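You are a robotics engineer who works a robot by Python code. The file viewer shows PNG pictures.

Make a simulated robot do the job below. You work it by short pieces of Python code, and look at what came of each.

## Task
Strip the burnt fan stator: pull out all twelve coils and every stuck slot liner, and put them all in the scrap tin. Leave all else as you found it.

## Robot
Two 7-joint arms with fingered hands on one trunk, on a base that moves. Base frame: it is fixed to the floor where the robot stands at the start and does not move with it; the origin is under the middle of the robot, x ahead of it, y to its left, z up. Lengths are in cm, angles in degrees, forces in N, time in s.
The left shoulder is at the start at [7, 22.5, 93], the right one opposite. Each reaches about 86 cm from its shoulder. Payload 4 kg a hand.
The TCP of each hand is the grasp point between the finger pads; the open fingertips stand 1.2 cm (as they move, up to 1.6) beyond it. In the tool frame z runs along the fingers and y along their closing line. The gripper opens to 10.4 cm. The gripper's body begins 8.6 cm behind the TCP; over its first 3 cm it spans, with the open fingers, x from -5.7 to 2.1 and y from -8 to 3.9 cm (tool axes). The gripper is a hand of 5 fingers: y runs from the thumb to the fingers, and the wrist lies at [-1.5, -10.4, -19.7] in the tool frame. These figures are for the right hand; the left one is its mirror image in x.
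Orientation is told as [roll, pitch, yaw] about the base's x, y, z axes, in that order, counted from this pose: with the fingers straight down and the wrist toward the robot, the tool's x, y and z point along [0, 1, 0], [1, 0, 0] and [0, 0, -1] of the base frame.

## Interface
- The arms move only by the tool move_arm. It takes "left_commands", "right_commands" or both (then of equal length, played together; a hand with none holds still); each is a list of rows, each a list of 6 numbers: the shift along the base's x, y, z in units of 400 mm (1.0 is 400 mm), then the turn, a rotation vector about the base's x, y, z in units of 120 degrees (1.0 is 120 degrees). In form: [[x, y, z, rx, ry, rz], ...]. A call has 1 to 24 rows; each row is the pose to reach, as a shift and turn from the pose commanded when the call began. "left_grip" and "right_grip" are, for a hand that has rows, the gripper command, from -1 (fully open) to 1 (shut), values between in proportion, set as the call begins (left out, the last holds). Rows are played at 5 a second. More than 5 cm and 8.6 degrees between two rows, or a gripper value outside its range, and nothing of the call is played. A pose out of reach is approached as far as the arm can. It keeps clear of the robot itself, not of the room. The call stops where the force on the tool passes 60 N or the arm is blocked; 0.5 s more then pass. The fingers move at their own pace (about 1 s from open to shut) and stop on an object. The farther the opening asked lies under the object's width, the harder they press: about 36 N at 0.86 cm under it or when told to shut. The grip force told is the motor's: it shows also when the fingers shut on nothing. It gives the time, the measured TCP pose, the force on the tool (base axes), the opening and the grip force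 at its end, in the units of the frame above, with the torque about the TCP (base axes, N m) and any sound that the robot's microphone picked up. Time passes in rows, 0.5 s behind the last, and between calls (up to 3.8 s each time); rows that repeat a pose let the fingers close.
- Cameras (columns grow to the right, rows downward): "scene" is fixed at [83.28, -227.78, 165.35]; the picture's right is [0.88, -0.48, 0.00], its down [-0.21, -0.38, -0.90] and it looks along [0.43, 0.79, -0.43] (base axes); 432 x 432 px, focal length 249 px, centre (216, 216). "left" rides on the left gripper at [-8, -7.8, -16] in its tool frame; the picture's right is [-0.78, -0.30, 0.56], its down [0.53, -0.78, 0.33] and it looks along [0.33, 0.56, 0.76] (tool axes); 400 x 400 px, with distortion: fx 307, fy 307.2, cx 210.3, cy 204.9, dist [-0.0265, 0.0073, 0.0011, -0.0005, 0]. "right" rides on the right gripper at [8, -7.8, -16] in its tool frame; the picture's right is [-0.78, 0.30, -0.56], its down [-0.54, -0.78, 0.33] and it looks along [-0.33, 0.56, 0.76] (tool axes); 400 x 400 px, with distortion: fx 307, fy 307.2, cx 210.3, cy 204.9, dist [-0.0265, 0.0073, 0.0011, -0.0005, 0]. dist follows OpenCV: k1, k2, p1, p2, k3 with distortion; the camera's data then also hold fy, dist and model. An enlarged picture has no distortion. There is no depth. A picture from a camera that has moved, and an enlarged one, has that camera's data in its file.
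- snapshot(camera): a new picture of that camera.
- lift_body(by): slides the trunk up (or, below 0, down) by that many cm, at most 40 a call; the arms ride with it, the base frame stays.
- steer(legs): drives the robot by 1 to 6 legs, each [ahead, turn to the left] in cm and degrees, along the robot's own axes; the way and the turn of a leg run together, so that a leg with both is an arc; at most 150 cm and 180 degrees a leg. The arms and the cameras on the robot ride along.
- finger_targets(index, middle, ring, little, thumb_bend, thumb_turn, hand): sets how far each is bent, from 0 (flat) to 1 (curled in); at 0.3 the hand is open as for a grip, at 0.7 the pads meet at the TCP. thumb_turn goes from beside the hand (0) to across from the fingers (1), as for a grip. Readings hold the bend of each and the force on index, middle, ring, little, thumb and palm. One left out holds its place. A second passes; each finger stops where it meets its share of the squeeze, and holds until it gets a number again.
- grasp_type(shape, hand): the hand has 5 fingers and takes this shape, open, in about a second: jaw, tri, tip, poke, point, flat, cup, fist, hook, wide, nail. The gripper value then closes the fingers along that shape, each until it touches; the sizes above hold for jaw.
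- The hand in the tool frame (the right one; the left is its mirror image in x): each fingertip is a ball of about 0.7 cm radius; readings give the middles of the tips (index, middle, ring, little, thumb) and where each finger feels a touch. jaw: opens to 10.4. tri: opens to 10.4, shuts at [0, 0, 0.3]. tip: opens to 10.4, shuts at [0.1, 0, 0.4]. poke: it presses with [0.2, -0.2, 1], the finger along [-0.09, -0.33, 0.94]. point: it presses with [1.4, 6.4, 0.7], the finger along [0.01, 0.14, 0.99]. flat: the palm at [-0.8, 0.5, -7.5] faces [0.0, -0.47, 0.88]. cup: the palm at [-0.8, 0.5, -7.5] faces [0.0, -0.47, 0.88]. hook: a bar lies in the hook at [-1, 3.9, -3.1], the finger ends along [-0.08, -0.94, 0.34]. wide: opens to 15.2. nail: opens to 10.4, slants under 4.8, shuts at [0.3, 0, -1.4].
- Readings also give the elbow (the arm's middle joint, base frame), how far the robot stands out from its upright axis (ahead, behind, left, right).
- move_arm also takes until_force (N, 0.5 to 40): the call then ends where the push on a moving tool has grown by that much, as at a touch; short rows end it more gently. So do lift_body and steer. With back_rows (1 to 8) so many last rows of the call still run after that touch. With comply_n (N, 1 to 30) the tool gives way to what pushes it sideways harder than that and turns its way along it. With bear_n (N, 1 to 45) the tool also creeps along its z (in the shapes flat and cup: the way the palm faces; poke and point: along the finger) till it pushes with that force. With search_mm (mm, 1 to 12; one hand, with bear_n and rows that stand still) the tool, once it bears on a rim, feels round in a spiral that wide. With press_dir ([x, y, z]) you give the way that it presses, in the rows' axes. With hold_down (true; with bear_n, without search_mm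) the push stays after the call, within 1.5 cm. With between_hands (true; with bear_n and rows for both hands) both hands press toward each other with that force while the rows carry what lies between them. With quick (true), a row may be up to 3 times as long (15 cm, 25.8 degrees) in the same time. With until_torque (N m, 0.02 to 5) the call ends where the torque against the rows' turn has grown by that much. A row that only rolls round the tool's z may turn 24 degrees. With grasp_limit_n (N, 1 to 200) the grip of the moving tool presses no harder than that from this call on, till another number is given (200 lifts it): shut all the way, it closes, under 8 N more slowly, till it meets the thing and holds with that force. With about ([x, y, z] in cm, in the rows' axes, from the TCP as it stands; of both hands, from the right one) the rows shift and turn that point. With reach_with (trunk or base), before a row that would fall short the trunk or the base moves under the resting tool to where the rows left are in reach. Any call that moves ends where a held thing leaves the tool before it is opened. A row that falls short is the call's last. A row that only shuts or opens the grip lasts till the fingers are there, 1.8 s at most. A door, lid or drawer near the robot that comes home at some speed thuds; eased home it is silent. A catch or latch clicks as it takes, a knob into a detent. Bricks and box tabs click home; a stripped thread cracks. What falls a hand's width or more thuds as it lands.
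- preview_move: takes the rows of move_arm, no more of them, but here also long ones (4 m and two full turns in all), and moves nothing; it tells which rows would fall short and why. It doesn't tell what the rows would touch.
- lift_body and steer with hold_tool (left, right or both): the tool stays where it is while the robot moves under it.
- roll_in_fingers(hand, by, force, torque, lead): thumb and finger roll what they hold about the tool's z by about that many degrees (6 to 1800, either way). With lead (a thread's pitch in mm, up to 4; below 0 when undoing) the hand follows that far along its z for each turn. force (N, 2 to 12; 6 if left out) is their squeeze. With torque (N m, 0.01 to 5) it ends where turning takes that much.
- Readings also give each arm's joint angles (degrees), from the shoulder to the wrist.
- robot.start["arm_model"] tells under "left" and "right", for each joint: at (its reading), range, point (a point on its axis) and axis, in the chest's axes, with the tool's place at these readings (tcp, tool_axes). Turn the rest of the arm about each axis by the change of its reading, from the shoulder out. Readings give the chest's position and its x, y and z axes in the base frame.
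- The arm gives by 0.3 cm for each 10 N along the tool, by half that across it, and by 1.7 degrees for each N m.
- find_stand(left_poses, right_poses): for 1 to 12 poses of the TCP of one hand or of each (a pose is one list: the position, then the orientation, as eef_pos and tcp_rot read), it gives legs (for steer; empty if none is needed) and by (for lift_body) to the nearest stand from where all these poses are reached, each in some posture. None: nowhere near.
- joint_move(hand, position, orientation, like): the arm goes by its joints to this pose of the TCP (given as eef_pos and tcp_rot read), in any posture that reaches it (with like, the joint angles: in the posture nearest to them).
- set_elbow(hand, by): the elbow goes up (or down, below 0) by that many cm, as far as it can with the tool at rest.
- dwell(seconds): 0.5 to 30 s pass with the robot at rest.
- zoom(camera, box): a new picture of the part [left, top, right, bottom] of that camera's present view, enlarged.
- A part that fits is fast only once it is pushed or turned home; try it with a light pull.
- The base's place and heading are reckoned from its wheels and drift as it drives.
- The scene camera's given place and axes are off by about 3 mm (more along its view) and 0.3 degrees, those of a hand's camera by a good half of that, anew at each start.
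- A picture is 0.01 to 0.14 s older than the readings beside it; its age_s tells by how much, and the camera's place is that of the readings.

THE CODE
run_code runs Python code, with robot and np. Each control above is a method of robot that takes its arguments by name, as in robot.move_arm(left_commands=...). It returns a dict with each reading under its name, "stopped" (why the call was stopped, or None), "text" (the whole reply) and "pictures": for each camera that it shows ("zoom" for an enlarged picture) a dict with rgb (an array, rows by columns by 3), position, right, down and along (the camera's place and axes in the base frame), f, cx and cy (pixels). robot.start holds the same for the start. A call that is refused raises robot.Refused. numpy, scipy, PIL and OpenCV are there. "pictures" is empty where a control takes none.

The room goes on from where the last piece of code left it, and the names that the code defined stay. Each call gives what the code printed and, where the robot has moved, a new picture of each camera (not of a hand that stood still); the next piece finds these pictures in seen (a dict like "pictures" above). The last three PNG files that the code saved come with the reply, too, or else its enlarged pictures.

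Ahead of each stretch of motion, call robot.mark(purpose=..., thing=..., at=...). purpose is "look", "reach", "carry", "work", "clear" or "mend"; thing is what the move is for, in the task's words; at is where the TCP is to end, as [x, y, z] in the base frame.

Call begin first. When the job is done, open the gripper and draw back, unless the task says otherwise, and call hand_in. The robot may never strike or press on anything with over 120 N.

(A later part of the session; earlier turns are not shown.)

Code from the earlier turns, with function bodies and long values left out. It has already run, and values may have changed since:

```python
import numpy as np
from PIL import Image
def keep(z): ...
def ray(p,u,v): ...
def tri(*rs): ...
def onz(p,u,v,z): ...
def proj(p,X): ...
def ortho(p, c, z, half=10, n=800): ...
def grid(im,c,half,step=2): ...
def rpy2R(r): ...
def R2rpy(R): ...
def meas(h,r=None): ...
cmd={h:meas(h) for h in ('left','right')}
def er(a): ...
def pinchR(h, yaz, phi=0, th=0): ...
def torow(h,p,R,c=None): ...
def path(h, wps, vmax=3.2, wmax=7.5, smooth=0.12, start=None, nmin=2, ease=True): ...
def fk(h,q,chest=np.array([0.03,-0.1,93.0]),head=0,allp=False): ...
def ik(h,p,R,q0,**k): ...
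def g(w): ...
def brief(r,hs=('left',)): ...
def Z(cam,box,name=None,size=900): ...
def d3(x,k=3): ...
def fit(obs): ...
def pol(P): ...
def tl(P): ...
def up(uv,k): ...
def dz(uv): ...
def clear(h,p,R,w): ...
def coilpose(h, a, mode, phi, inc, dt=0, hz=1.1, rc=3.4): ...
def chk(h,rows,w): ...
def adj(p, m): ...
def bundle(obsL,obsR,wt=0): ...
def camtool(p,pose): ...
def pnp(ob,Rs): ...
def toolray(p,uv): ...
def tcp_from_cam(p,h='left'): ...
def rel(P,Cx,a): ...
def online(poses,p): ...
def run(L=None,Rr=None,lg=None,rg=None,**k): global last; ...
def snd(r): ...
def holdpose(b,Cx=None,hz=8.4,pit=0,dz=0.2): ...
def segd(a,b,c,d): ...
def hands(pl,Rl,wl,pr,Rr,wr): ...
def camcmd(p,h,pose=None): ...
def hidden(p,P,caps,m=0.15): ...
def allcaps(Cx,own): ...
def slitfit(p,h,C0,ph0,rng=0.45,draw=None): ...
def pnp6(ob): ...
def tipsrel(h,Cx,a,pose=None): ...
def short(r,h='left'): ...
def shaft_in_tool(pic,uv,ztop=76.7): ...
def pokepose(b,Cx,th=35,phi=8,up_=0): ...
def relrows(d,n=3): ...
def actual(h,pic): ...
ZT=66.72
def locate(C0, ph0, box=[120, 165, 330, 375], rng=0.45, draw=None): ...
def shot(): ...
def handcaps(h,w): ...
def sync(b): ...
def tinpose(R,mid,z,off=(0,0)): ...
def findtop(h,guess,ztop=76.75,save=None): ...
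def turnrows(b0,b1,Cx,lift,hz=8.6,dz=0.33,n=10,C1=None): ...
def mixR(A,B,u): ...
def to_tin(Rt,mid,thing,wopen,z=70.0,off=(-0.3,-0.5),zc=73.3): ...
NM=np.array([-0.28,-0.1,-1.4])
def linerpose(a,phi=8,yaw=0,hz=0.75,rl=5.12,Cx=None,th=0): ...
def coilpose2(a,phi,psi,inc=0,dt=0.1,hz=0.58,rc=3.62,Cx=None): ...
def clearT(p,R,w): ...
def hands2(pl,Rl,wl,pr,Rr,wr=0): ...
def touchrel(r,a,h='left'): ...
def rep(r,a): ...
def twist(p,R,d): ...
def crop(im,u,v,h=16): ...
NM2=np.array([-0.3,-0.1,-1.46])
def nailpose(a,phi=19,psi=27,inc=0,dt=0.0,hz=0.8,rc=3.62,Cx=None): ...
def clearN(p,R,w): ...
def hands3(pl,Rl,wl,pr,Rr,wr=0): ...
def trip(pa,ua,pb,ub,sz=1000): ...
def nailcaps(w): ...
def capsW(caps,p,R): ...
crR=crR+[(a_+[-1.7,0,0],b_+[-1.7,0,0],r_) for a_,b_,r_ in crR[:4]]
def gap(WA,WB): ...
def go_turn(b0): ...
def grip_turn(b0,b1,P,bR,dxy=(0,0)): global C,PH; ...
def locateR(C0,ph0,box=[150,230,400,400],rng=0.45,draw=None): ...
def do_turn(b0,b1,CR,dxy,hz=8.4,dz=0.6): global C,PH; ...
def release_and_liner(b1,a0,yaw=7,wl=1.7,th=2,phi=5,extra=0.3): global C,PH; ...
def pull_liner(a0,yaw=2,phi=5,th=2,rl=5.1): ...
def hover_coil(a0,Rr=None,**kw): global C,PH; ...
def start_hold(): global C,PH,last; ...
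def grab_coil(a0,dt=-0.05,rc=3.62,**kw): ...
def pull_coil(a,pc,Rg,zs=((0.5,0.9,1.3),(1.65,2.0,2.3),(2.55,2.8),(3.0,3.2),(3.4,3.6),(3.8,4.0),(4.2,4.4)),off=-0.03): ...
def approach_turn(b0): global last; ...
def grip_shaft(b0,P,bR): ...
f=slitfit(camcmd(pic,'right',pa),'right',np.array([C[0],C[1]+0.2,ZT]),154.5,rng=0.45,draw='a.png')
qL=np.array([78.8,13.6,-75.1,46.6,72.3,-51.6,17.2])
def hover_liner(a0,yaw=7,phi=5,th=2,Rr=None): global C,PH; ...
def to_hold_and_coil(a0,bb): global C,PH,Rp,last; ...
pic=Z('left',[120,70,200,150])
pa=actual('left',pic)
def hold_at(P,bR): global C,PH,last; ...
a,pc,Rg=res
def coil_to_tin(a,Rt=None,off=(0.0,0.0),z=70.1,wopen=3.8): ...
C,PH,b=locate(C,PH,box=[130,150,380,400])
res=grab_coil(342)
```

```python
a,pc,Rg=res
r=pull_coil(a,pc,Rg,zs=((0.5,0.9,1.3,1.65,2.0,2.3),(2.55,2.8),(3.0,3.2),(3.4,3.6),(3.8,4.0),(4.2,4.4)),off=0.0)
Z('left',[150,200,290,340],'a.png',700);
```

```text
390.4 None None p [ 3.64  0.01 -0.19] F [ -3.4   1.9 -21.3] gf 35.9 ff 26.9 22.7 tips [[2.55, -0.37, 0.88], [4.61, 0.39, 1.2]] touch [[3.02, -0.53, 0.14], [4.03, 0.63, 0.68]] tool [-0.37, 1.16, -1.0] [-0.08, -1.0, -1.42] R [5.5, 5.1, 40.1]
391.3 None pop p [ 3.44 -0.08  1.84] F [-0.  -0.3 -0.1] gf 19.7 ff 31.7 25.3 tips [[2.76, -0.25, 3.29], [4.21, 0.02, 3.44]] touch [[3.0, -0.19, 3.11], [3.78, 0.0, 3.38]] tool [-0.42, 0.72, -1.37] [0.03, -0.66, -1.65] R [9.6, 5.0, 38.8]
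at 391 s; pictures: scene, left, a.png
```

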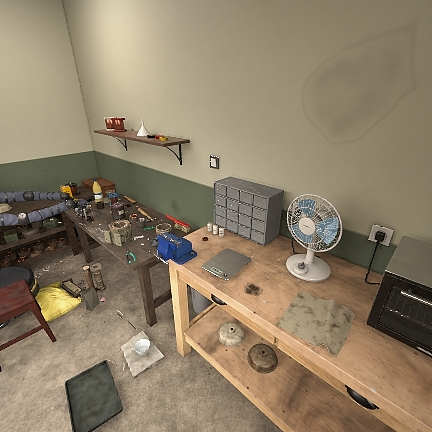

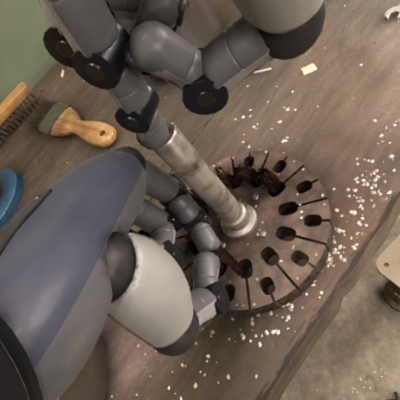

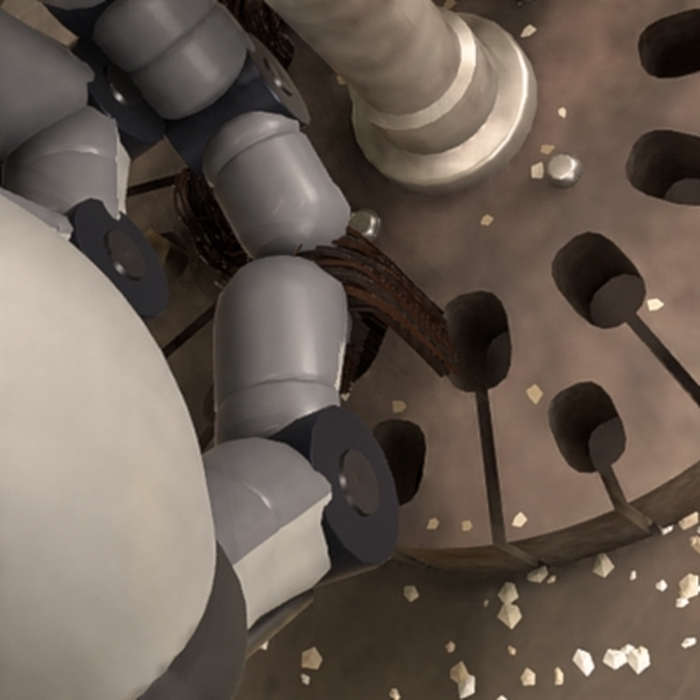

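```python
coil_to_tin(a,off=(-1.0,1.0),z=70.4,wopen=5.2)
```

```text
12 [0.0, 0.3, 1.3, 3.5, 5.9] [0.3, 0.49, 1.46, 3.72] [(6.0, 67.5), (6.2, 68.1), (7.3, 68.5), (9.6, 69.1), (11.9, 69.5), (14.3, 70.0), (16.6, 70.2), (19.0, 70.2), (21.4, 70.2), (23.2, 69.3), (24.1, 67.8), (24.5, 67.1)]
394.7 None z [76.25, 24.54, 69.06] F [-0.7, -0.4, -0.3] w 0.0 tips [-0.4, 0.67, -1.19] [-0.12, -0.69, -1.56] ff 20.7 19.7 touch [[-0.36, 0.57, -1.22], [-0.26, -0.27, -1.42]] | R [6.4, 4.8, 38.7] [77.55, 3.35, 77.35]
397.2 None z [75.67, 24.35, 71.01] F [-0.4, 0.2, 0.2] w 5.21 tips [-0.03, 3.31, -1.11] [0.0, -3.43, -1.14] ff 0.1 0.1 touch [] | R [7.1, 4.7, 38.8] [77.57, 3.38, 77.36]
at 397 s; pictures: scene, left, b.png, a.png
```

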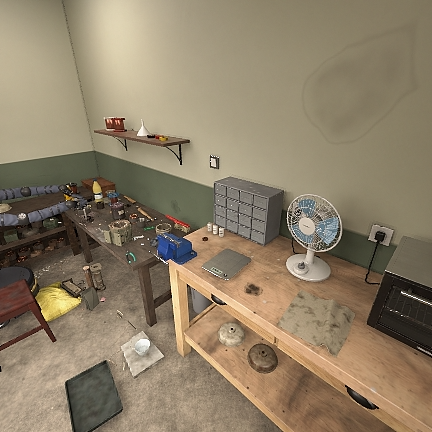

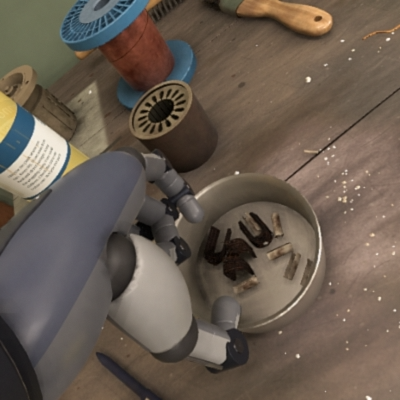

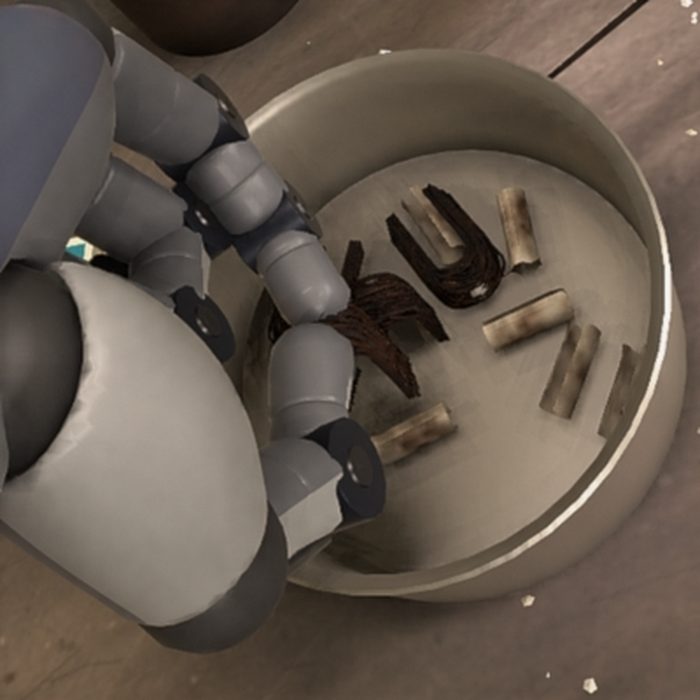

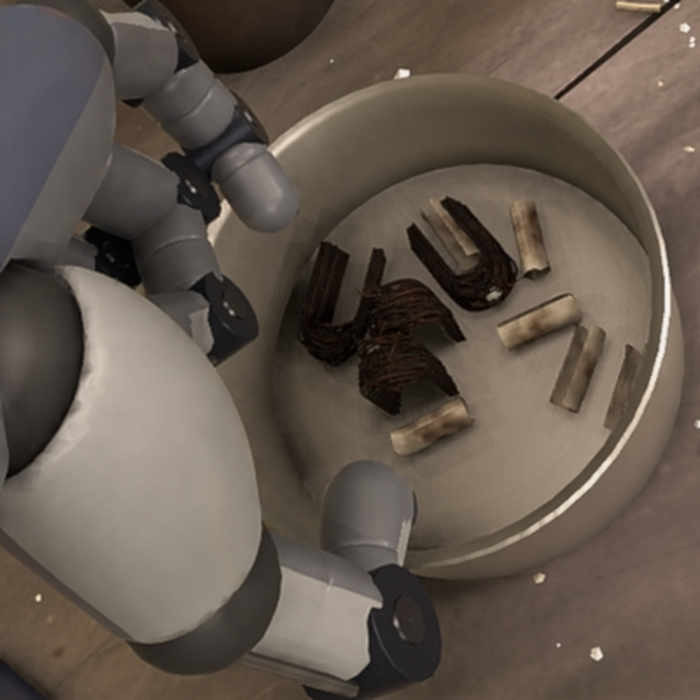

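```python
P,bR=approach_turn(208)
assert np.linalg.norm(P[:2]-C[:2])<0.5
CR=grip_shaft(208,P,bR)
pic=Z('right',[150,260,320,400]);pa=actual('right',pic)
f=slitfit(camcmd(pic,'right',pa),'right',np.array([C[0],C[1],ZT]),PH,rng=0.45,draw='b.png');print(f)
```

```text
400.8 None z [74.07, 0.44, 79.04] F [0.3, -0.1, 0.7] w 0.01 tips [0.16, 0.01, 0.41] [0.67, -0.29, -4.07] ff 0.0 0.0 touch [] | R [0.3, -0.1, 0.7] [74.07, 0.44, 79.04]
401.7 None z [74.07, 0.47, 79.02] F [0.4, 0.0, -1.0] w 9.3 tips [0.61, 5.64, 0.33] [0.02, -5.72, 0.24] ff 0.1 0.1 touch [] | R [0.4, 0.0, -1.0] [74.07, 0.47, 79.02]
403.6 None z [76.31, 2.87, 75.72] F [-0.1, -0.4, 1.1] w 3.09 tips [0.82, 2.12, 0.42] [-0.06, -2.21, 0.25] ff 0.0 0.0 touch [] | R [-0.1, -0.4, 1.1] [76.31, 2.87, 75.72]
top [76.4   2.09 76.75] score 23 bias [ 0.11  0.05 -0.03]
[-1.34621849 -1.34621849]
Traceback (most recent call last):
  File "code170", line 2, in <module>
    assert np.linalg.norm(P[:2]-C[:2])<0.5
           ^^^^^^^^^^^^^^^^^^^^^^^^^^^^^^^
AssertionError
at 404 s; pictures: scene, right, left, a.png
```

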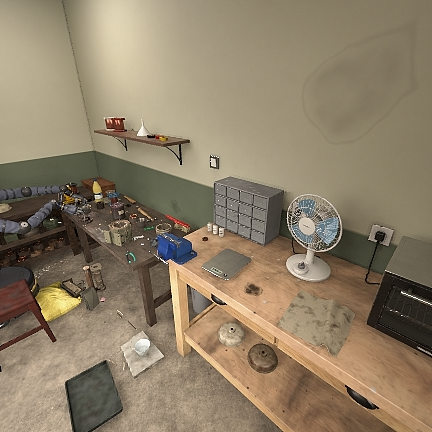

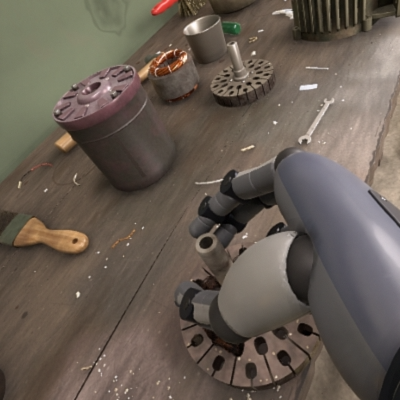

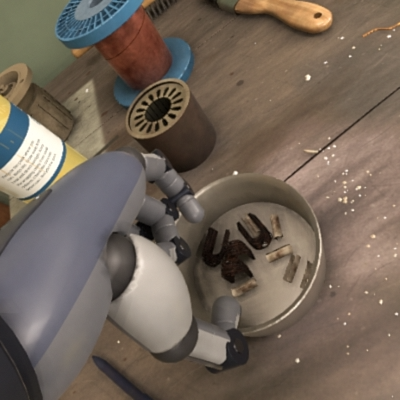

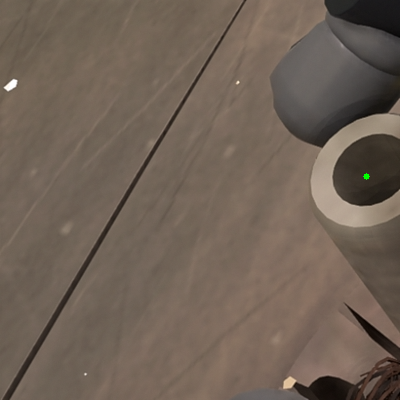

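```python
P,bR=findtop('right',np.array([76.3,2.0,66.72]),save='a.png')
pic=Z('right',[160,260,330,400]);pa=actual('right',pic)
f=slitfit(camcmd(pic,'right',pa),'right',np.array([P[0],P[1],ZT]),PH,rng=0.45,draw='b.png');print(f)
Image.fromarray(ortho(camcmd(pic,'right',pa),P,66.72,8,800)).save('c.png')
```

```text
top [76.41  1.98 76.75] score 60 bias [ 0.11  0.05 -0.03]
fit [ 76.43   1.98 154.38] n 6 inl 6 sd [0.04 0.02 0.3 ]
(array([76.42672169,  1.98370352, 66.72      ]), np.float64(154.376686433484))
at 404 s; pictures: a.png, b.png, c.png
```

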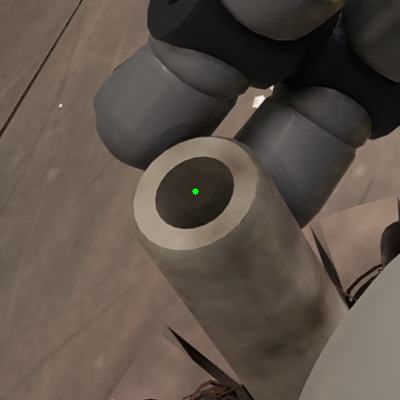

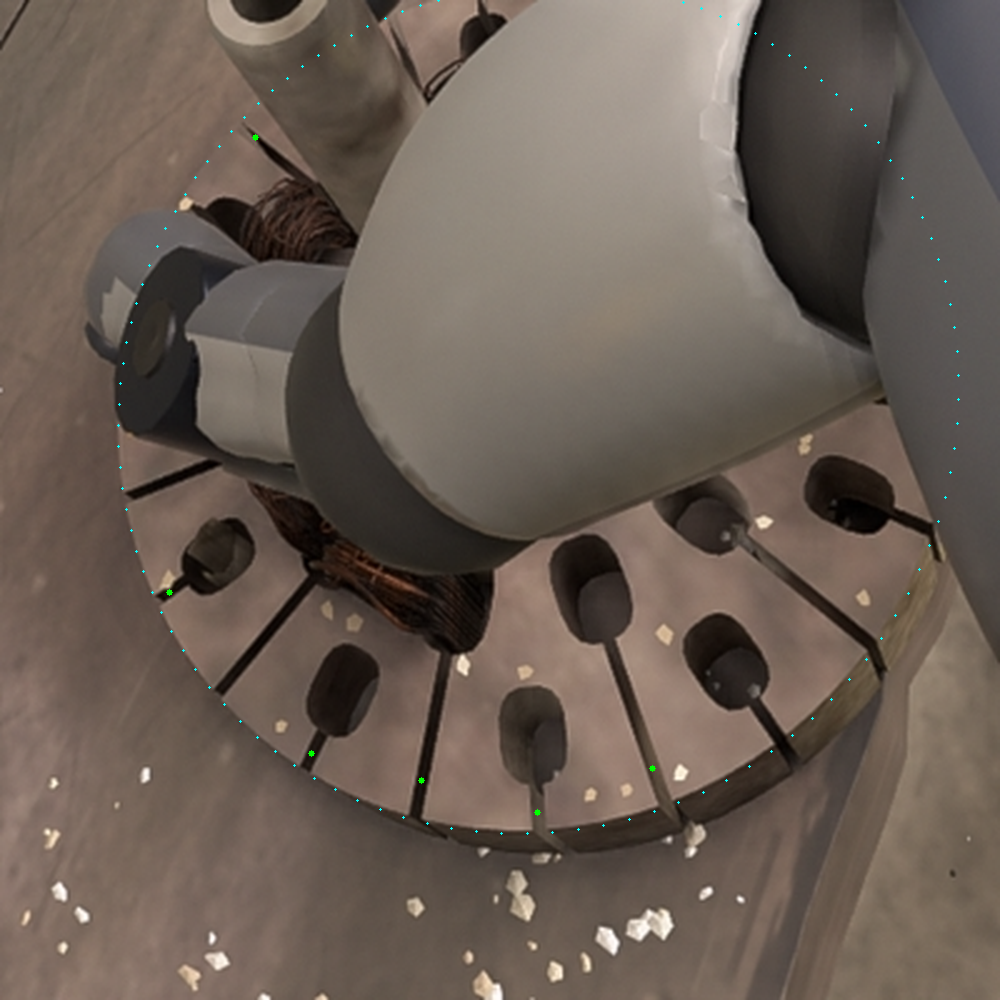

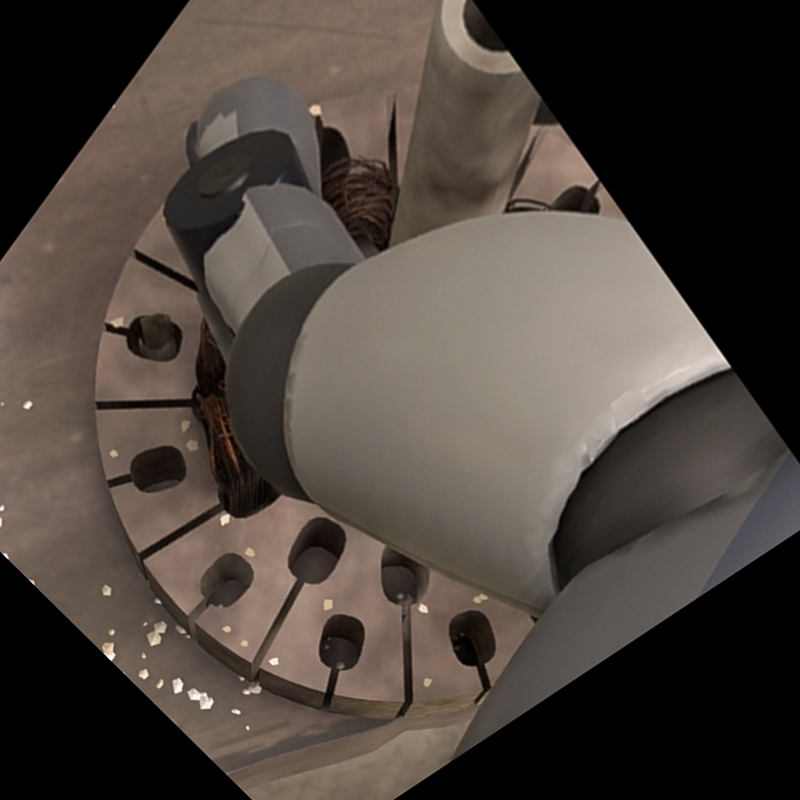

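```python
C=f[0].copy();PH=f[1]
CR=grip_shaft(208,P,bR)
pic=Z('right',[150,260,320,400]);pa=actual('right',pic)
f=slitfit(camcmd(pic,'right',pa),'right',np.array([C[0],C[1],ZT]),PH,rng=0.45,draw='b.png');print(f)
```

```text
404.5 None z [75.97, 1.79, 75.43] F [0.2, -0.6, 0.5] w 2.92 tips [1.01, 2.33, 0.37] [0.04, -2.36, 0.22] ff 0.0 0.0 touch [] | R [0.2, -0.6, 0.5] [75.97, 1.79, 75.43]
406.4 None z [75.97, 1.74, 75.42] F [-0.5, -0.1, 0.0] w 0.49 tips [1.36, 1.02, 0.37] [-0.08, -1.08, 0.16] ff 17.4 31.3 touch [[1.23, 0.72, 0.2], [-0.58, 0.83, 0.47], [0.07, -0.67, 0.33]] | R [-0.5, -0.1, 0.0] [75.97, 1.74, 75.42]
[17.4, 23.2, 0.0, 0.0, 31.3, 0.0] 32.8
fit [ 76.58   1.98 154.73] n 15 inl 15 sd [0.03 0.01 0.28]
(array([76.58344653,  1.98498245, 66.72      ]), np.float64(154.7333858541873))
at 406 s; pictures: scene, right, b.png
```

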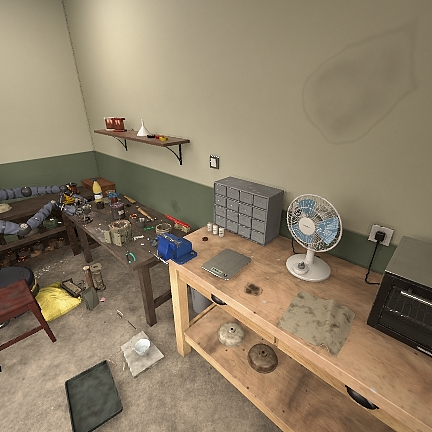

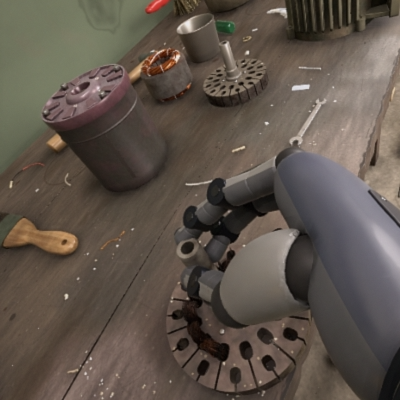

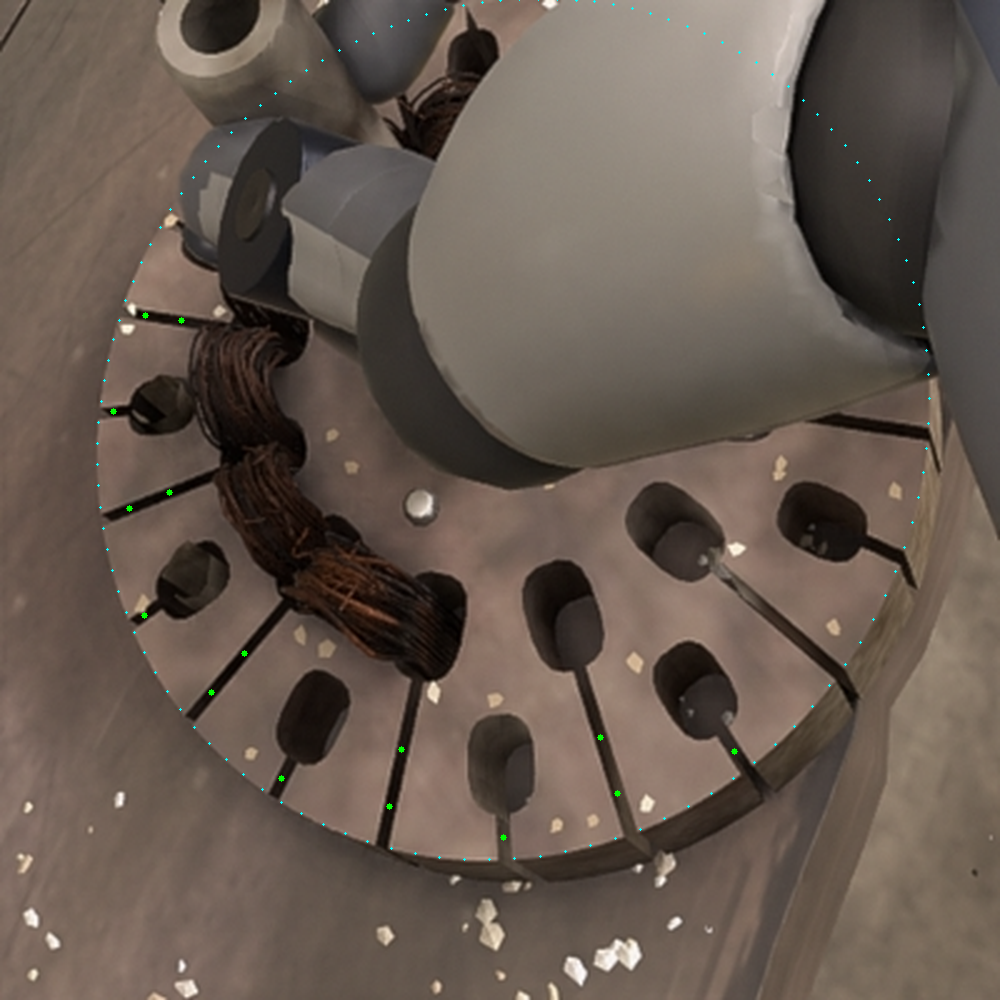

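```python
C=np.array([76.5,1.98,66.72]);PH=154.6
ok=do_turn(208,258,CR,np.array([1.2,1.3]));print(ok,PH,C)
pic=Z('right',[150,260,320,400]);pa=actual('right',pic)
Image.fromarray(ortho(camcmd(pic,'right',pa),C,66.72,8,800)).save('a.png')
f=slitfit(camcmd(pic,'right',pa),'right',np.array([C[0],C[1],ZT]),206,rng=0.5,draw='b.png');print(f)
```

```text
408.4 None z [75.8, 1.77, 77.21] F [-0.4, -0.3, -14.3] w 0.59 tips [0.92, 1.15, 0.4] [-0.22, -1.0, 0.26] ff 17.9 32.2 touch [[0.78, 0.87, 0.37], [-0.67, 0.89, 0.83], [0.04, -0.54, 0.42]] | R [-0.4, -0.3, -14.3] [75.8, 1.77, 77.21]
[17.9, 18.3, 0.0, 0.0, 32.2, 0.1] 35.9
411.3 None z [77.25, 2.99, 75.49] F [-1.4, 1.9, -5.0] w 0.54 tips [0.63, 1.1, 0.38] [0.01, -1.0, 0.24] ff 17.7 35.1 touch [[0.73, 0.82, 0.3], [-0.64, 0.81, 1.02], [0.07, -0.67, 0.42]] | R [-1.4, 1.9, -5.0] [77.25, 2.99, 75.49]
[17.7, 19.1, 0.0, 0.0, 35.1, 0.0]
True 202.6 [77.7   3.28 66.72]
fit [ 77.38   3.55 204.42] n 15 inl 15 sd [0.02 0.03 0.28]
(array([77.37742851,  3.54763487, 66.72      ]), np.float64(204.4155016400202))
at 411 s; pictures: scene, right, a.png, b.png
```

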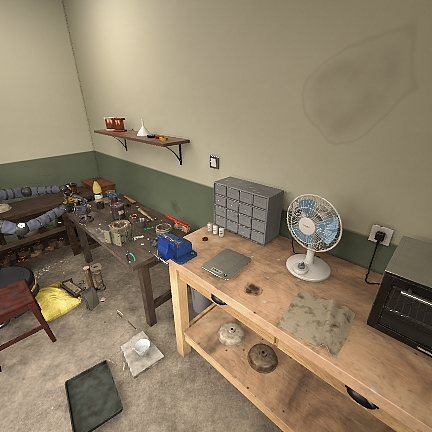

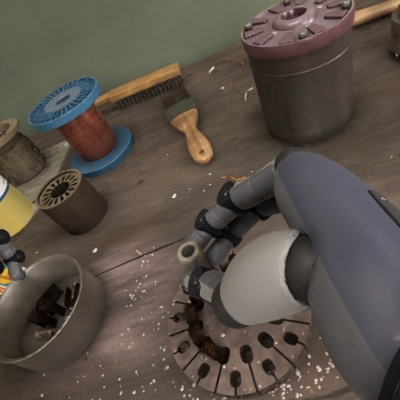

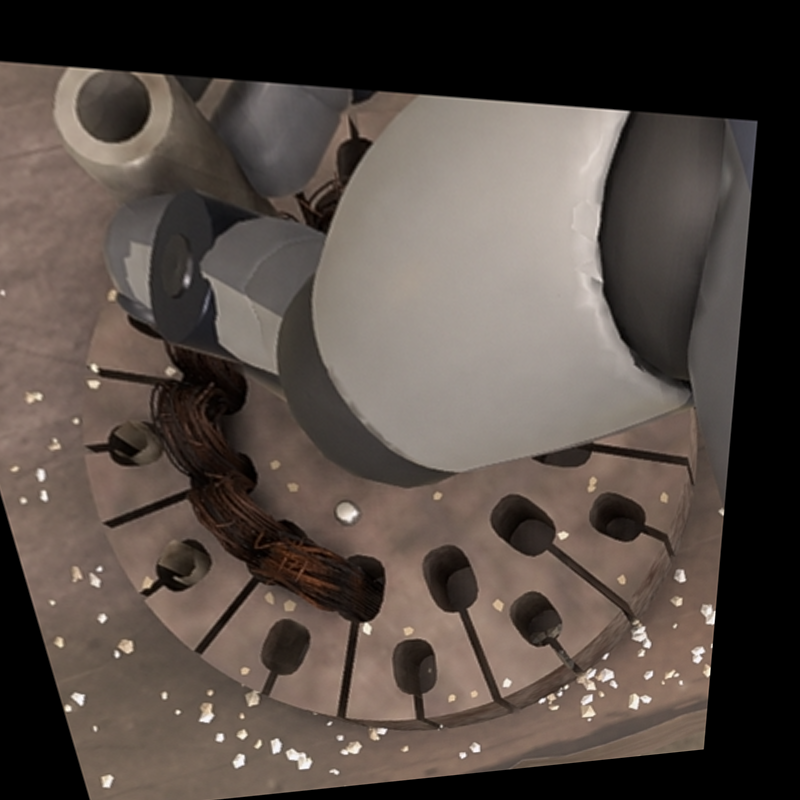

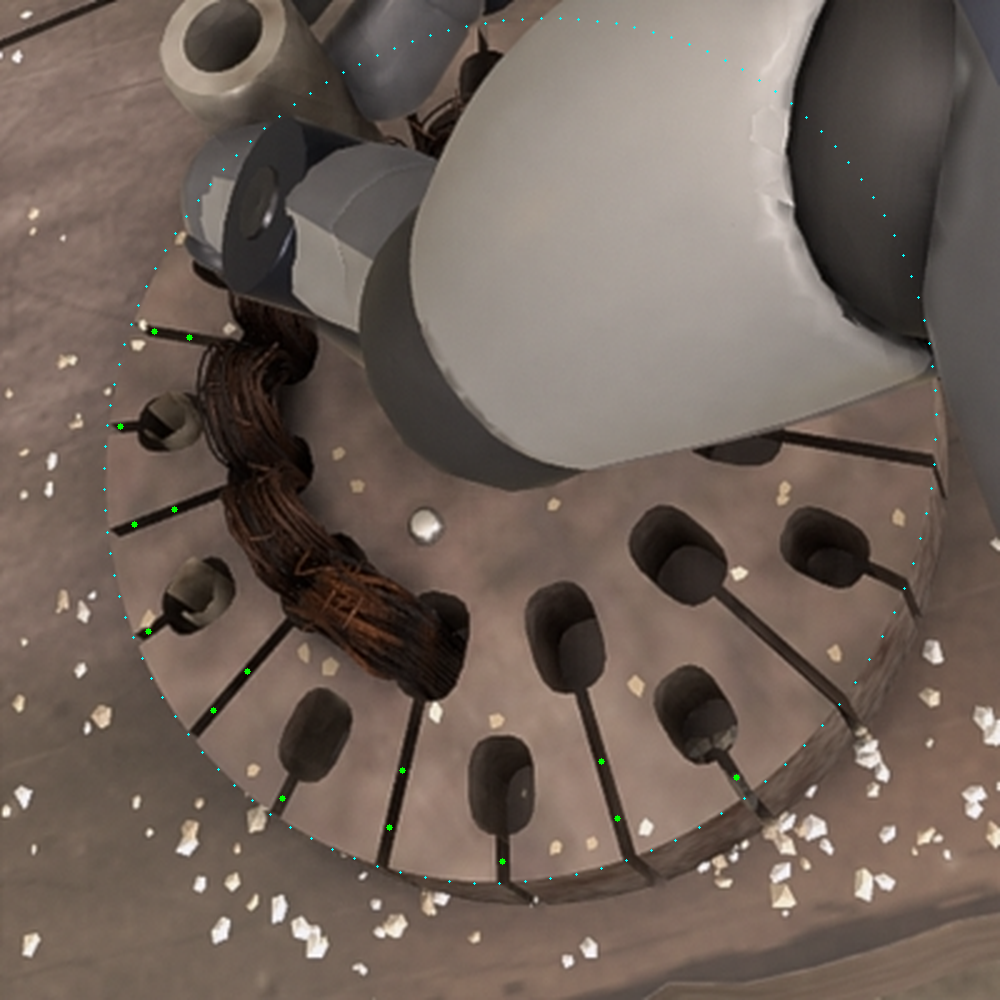

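```python
C=f[0]+[0.1,0,0];PH=f[1]
for a in (96.4,126.4):
    pg,Rg=linerpose(a,5,7,hz=0.5,rl=5.1,th=2);q,e=ik('left',pg,Rg,qL);print('liner',a,q.round(0),round(e,2))
Rp=pokepose(228,C,31,5)[1]
release_and_liner(258,282,yaw=7,extra=0.55)
C,PH,b=locate(C,PH,box=[130,130,400,400],draw='a.png');sync(b);print(C,PH)
ok=pull_liner(282,yaw=7,phi=5,th=2);print(ok)
```

```text
liner 96.4 [ 79.  10. -82.  46.  48. -60.  60.] 0.0
liner 126.4 [ 81.   2. -87.  43.  43. -79.  92.] 0.0
412.0 None z [77.33, 2.96, 75.64] F [-2.1, 1.9, 3.4] w 0.54 tips [0.63, 1.1, 0.38] [0.09, -1.08, 0.35] ff 18.0 36.1 touch [[0.74, 0.75, 0.32], [-0.63, 0.84, 1.03], [0.11, -0.63, 0.4]] | R [-2.1, 1.9, 3.4] [77.33, 2.96, 75.64]
415.1 None z [77.45, 2.92, 75.38] F [0.6, 0.0, -0.6] w 3.32 tips [0.96, 2.36, 0.34] [0.01, -2.48, 0.27] ff 0.0 0.0 touch [] | R [0.6, 0.0, -0.6] [77.45, 2.92, 75.38]
12 12 3.3 2.9802322504411722
418.0 None z [74.89, 7.78, 67.97] F [-0.4, -0.6, 0.9] w 1.72 tips [-0.24, 1.56, -1.42] [-0.29, -1.65, -1.55] ff 0.0 0.1 touch [] | R [0.3, -0.8, 0.9] [76.41, -7.98, 82.45]
[74.2, 20.2, -47.0, 51.3, 92.4, -52.3, -35.9]
fit [ 77.66   3.48 203.8 ] n 21 inl 21 sd [0.01 0.01 0.07]
bias [ 0.47 -0.09 -0.12]
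[77.65954422  3.47713633 66.72      ] 203.8040038683762
419.2 None z [74.62, 7.75, 66.05] F [-0.6, -0.3, 5.7] w 1.71 tips [-0.24, 1.56, -1.42] [-0.31, -1.65, -1.59] ff 0.4 5.4 touch [[-0.2, 1.49, -0.67], [0.19, -1.75, -0.79]] | R [0.5, -0.8, -0.3] [76.35, -8.13, 82.44]
420.4 None z [74.73, 7.83, 65.96] F [-0.1, 0.3, 7.1] w 0.53 tips [-0.34, 0.6, -1.5] [-0.34, -1.21, -1.68] ff 5.9 5.4 touch [[-0.56, 0.48, -0.91], [-0.07, -0.91, -1.11]] | R [0.0, -0.3, 0.8] [76.36, -8.13, 82.41]
4.6
425.3 None z [74.33, 7.98, 70.0] F [0.6, -0.6, -0.8] w 0.0 tips [-0.39, 0.5, -1.3] [-0.34, -1.13, -1.42] ff 10.7 10.7 touch [[-0.22, 0.07, -0.76], [-0.4, -0.68, -0.7]] | R [-0.7, 0.1, 0.6] [76.45, -8.11, 82.38]
heard pop
11.5
True
at 425 s; pictures: scene, right, left, a.png, b.png, c.png
```

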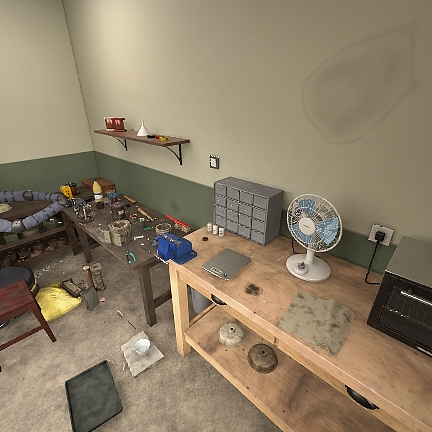

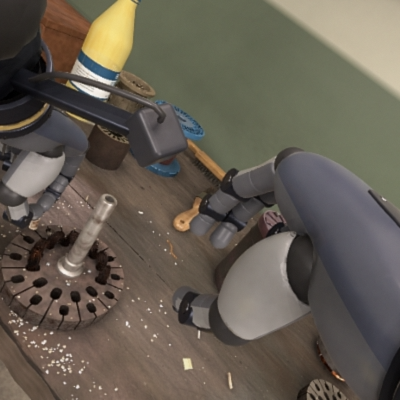

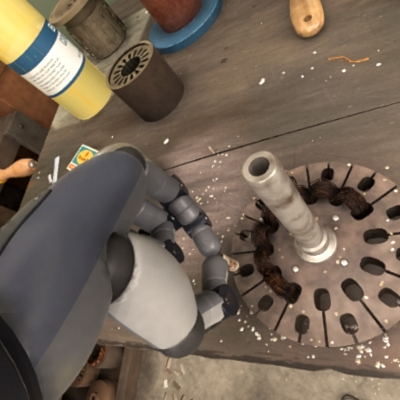

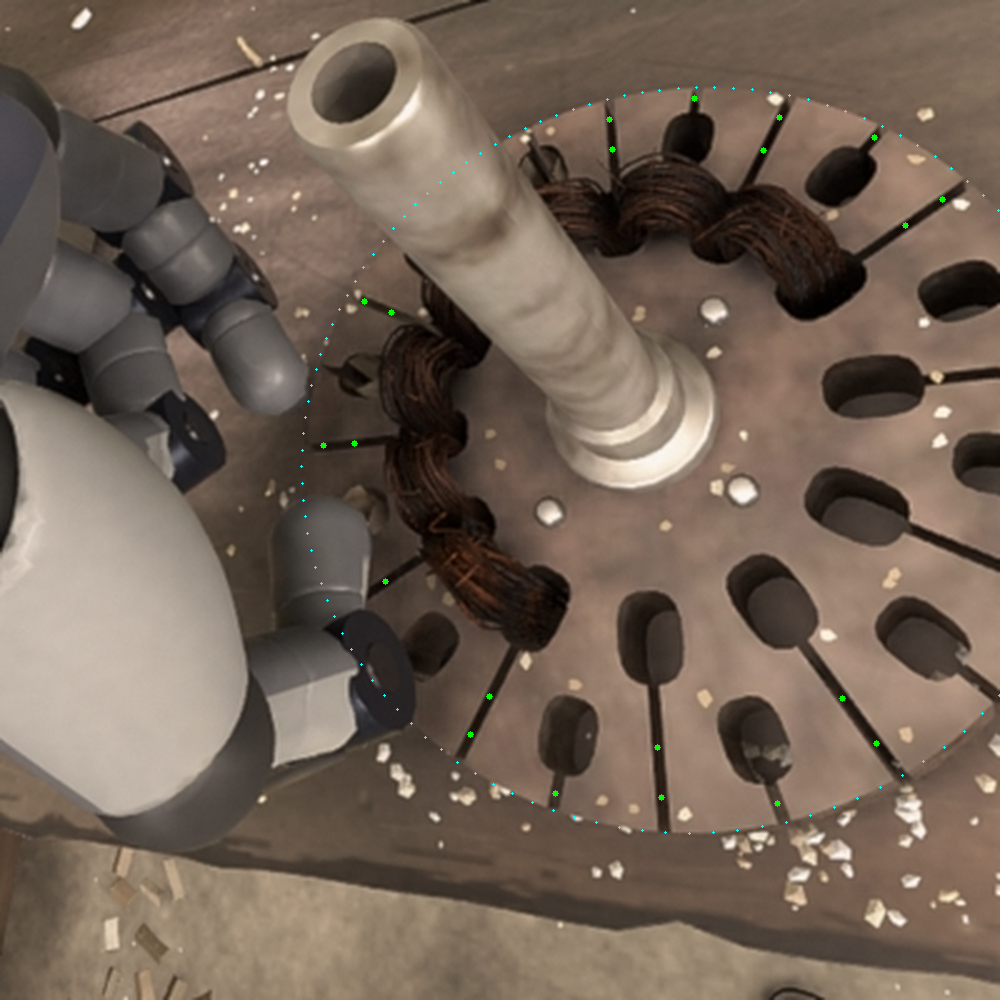

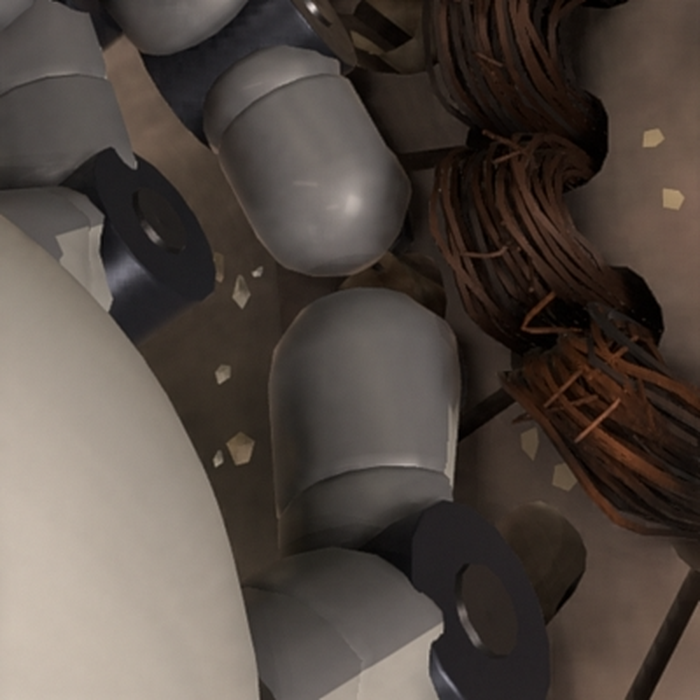

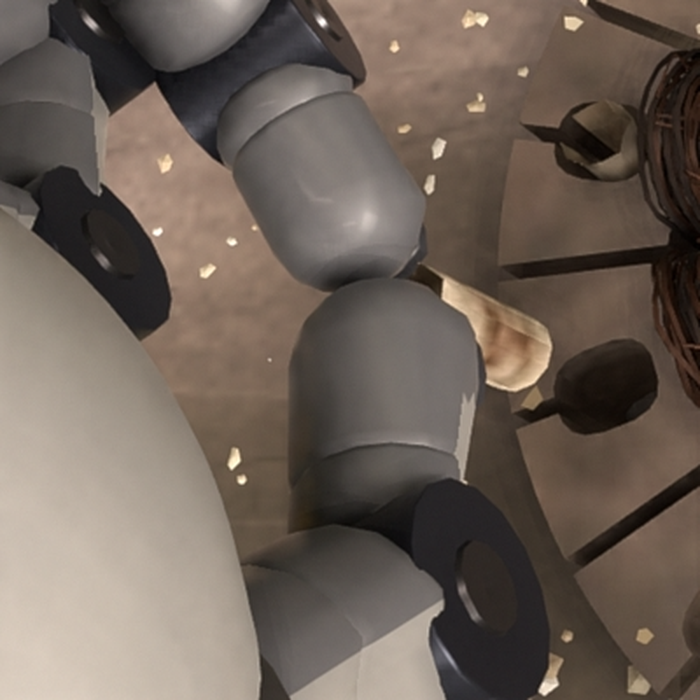

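```python
ok=to_tin(pinchR('left',15,12,0),NM,'slot liner',1.7,z=70.1,off=(-0.6,-1.7))
Z('left',[110,150,330,370],'d.png',700)
assert ok
hover_liner(252,yaw=4)
```

```text
427.1 None z [76.17, 21.97, 69.03] F [-0.2, -0.2, -0.3] w 0.0 tips [-0.39, 0.5, -1.3] [-0.3, -0.98, -1.58] ff 10.6 10.1 touch [[-0.31, 0.1, -0.75], [-0.46, -0.57, -0.75]] | R [-0.4, 0.4, 1.1] [76.46, -8.12, 82.37]
428.8 None z [76.17, 21.98, 69.0] F [-0.5, 0.1, -0.7] w 1.79 tips [-0.38, 1.65, -1.37] [-0.28, -1.64, -1.54] ff 0.1 0.0 touch [] | R [0.3, -0.5, -0.1] [76.46, -8.12, 82.38]
2.964957777770423
430.7 None z [76.94, 8.9, 68.32] F [-0.2, -0.7, -0.3] w 1.79 tips [-0.38, 1.65, -1.37] [-0.28, -1.64, -1.54] ff 0.0 0.0 touch [] | R [-0.3, -0.3, 0.5] [76.46, -8.12, 82.38]
fit [ 77.59   3.46 204.34] n 21 inl 21 sd [0.01 0.01 0.07]
bias [-0.37  0.18  0.19]
at 431 s; pictures: scene, left, d.png, a.png
```

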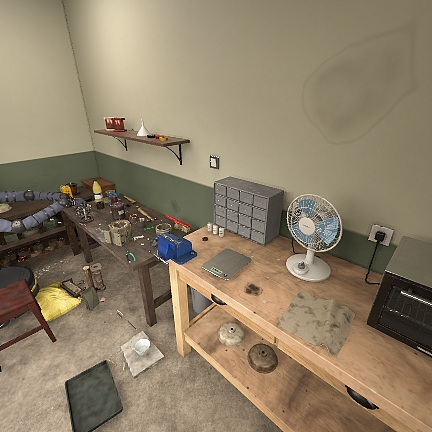

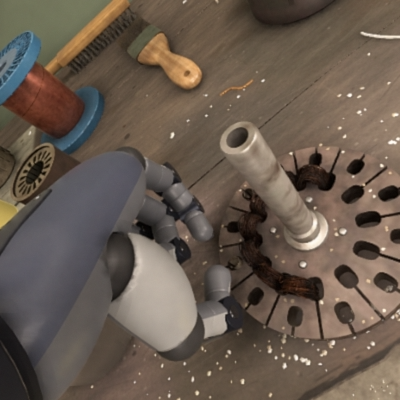

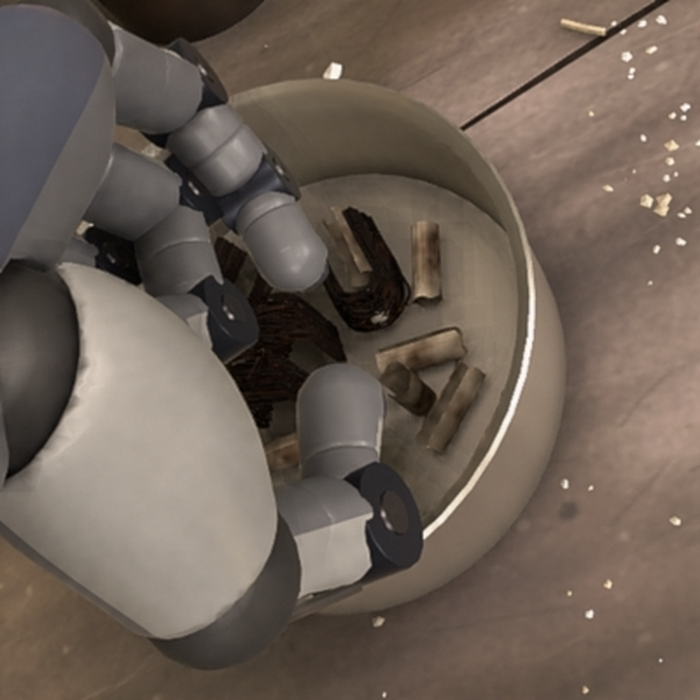

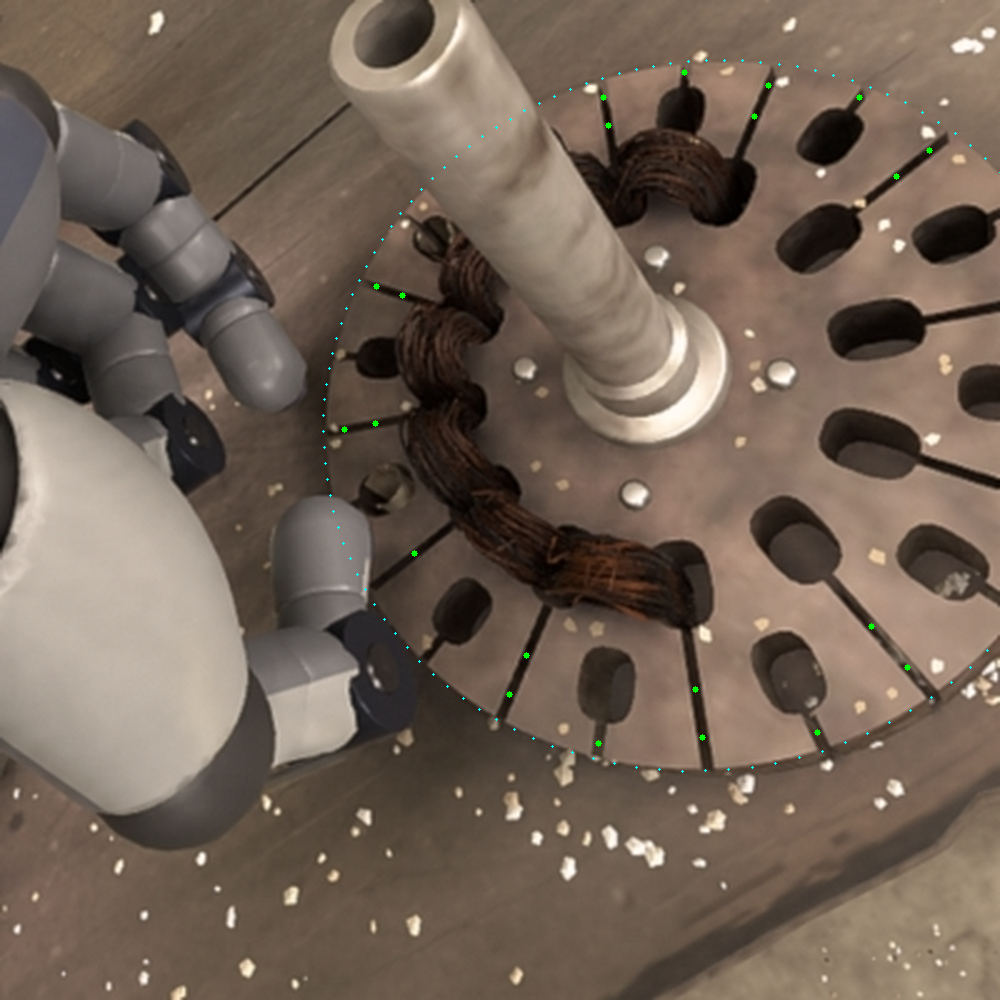

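```python
ok=pull_liner(252,yaw=5,phi=5,th=2);print(ok)
```

```text
431.8 None z [77.05, 8.54, 66.18] F [-0.4, 0.3, 4.3] w 1.82 tips [-0.38, 1.65, -1.37] [-0.35, -1.68, -1.48] ff 0.1 4.3 touch [[0.26, -1.84, -0.84]] | R [-0.1, 0.4, -0.7] [76.36, -8.09, 82.4]
433.1 None z [77.27, 8.54, 66.02] F [0.7, -0.4, 4.3] w 0.42 tips [-0.34, 0.64, -1.41] [-0.28, -1.02, -1.54] ff 4.7 4.9 touch [[-0.32, 0.29, -1.02], [-0.04, -0.91, -1.04]] | R [0.2, -0.9, -0.1] [76.46, -8.01, 82.41]
5.1
437.2 None z [77.0, 8.6, 69.76] F [0.4, 0.8, 0.5] w 0.0 tips [-0.47, 0.61, -1.31] [-0.19, -1.02, -1.55] ff 10.9 10.9 touch [[-0.31, 0.16, -0.74], [-0.17, -0.59, -0.78]] | R [-0.3, -0.3, -0.2] [76.49, -8.0, 82.4]
heard pop
11.7
True
at 437 s; pictures: scene, left, b.png, c.png
```

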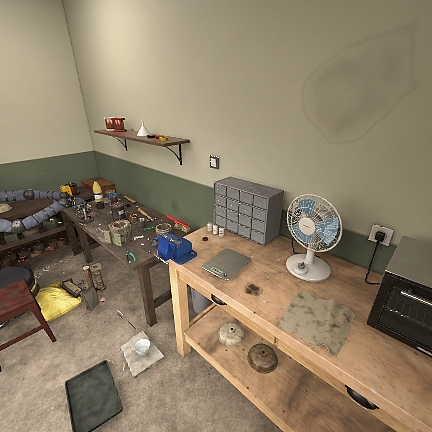

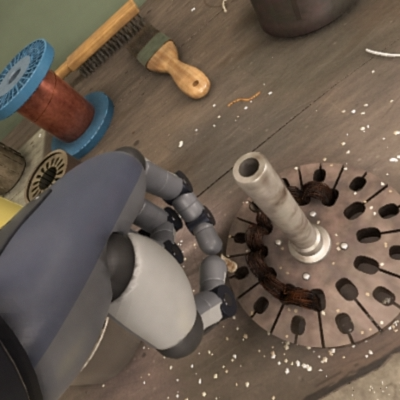

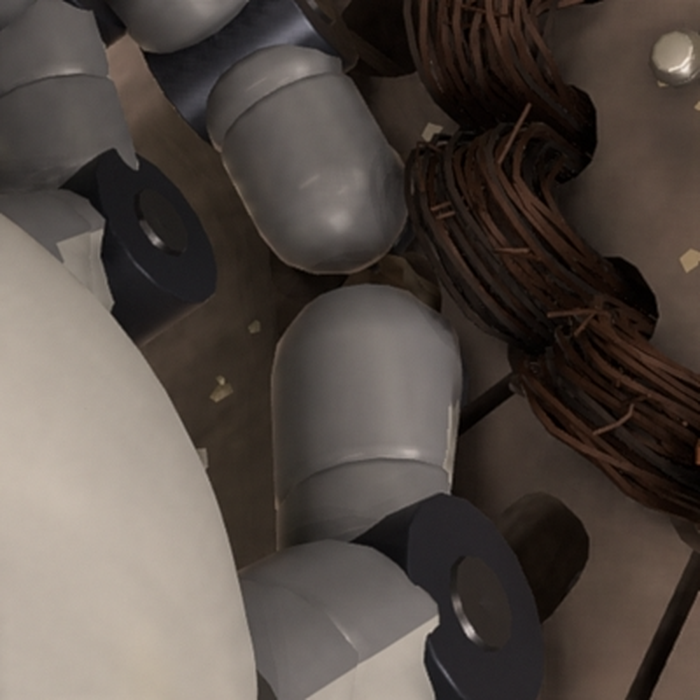

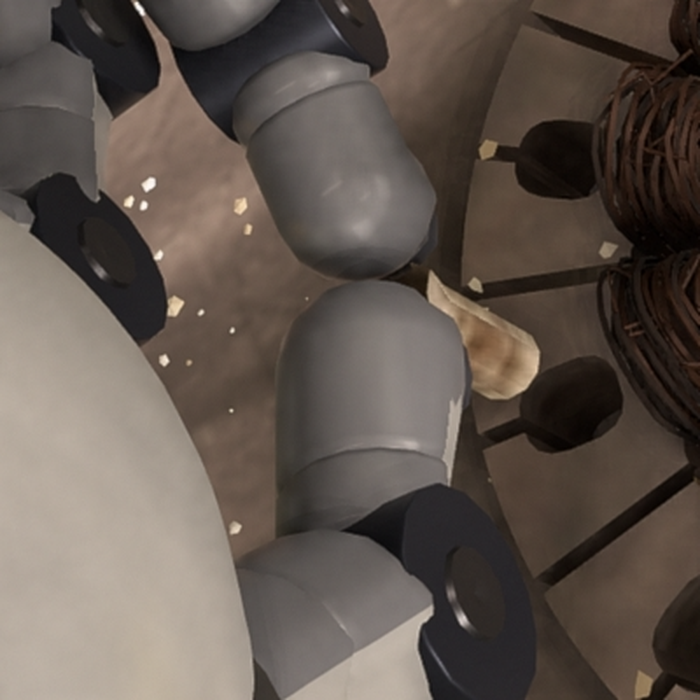

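```python
ok=to_tin(pinchR('left',15,12,0),NM,'slot liner',1.6,z=70.1,off=(1.3,-1.8))
Z('left',[110,150,330,370],'b.png',700)
assert ok
P,bR=to_hold_and_coil(312,229)
```

```text
439.2 None z [78.32, 21.66, 68.76] F [1.2, -0.4, -1.6] w 0.0 tips [-0.53, 0.48, -1.33] [-0.45, -1.1, -1.48] ff 9.9 9.8 touch [[-0.39, 0.08, -0.65], [-0.51, -0.66, -0.82]] | R [0.2, -0.7, 1.0] [76.5, -8.01, 82.39]
440.7 None z [78.33, 21.65, 68.78] F [0.5, -0.5, 0.0] w 1.66 tips [-0.36, 1.64, -1.41] [-0.28, -1.63, -1.46] ff 0.0 0.0 touch [] | R [-0.6, 0.2, 0.1] [76.5, -7.99, 82.39]
9 1.6 [8.16, 5.68, 3.12, 1.29, 0.44]
444.5 None z [74.09, 5.04, 68.08] F [0.1, -0.8, -0.4] w 1.66 tips [-0.36, 1.64, -1.41] [-0.28, -1.63, -1.46] ff 0.0 0.0 touch [] | R [-0.4, -0.1, 0.5] [77.5, 3.19, 79.31]
fit [ 77.63   3.37 204.4 ] n 16 inl 16 sd [0.02 0.01 0.18]
bias [-0.07 -0.19  0.06]
top [77.37  3.27 76.75] score 51 bias [-0.2   0.07  0.09]
[-0.25714286 -0.10588235]
at 445 s; pictures: scene, right, left, b.png, a.png, c.png
```

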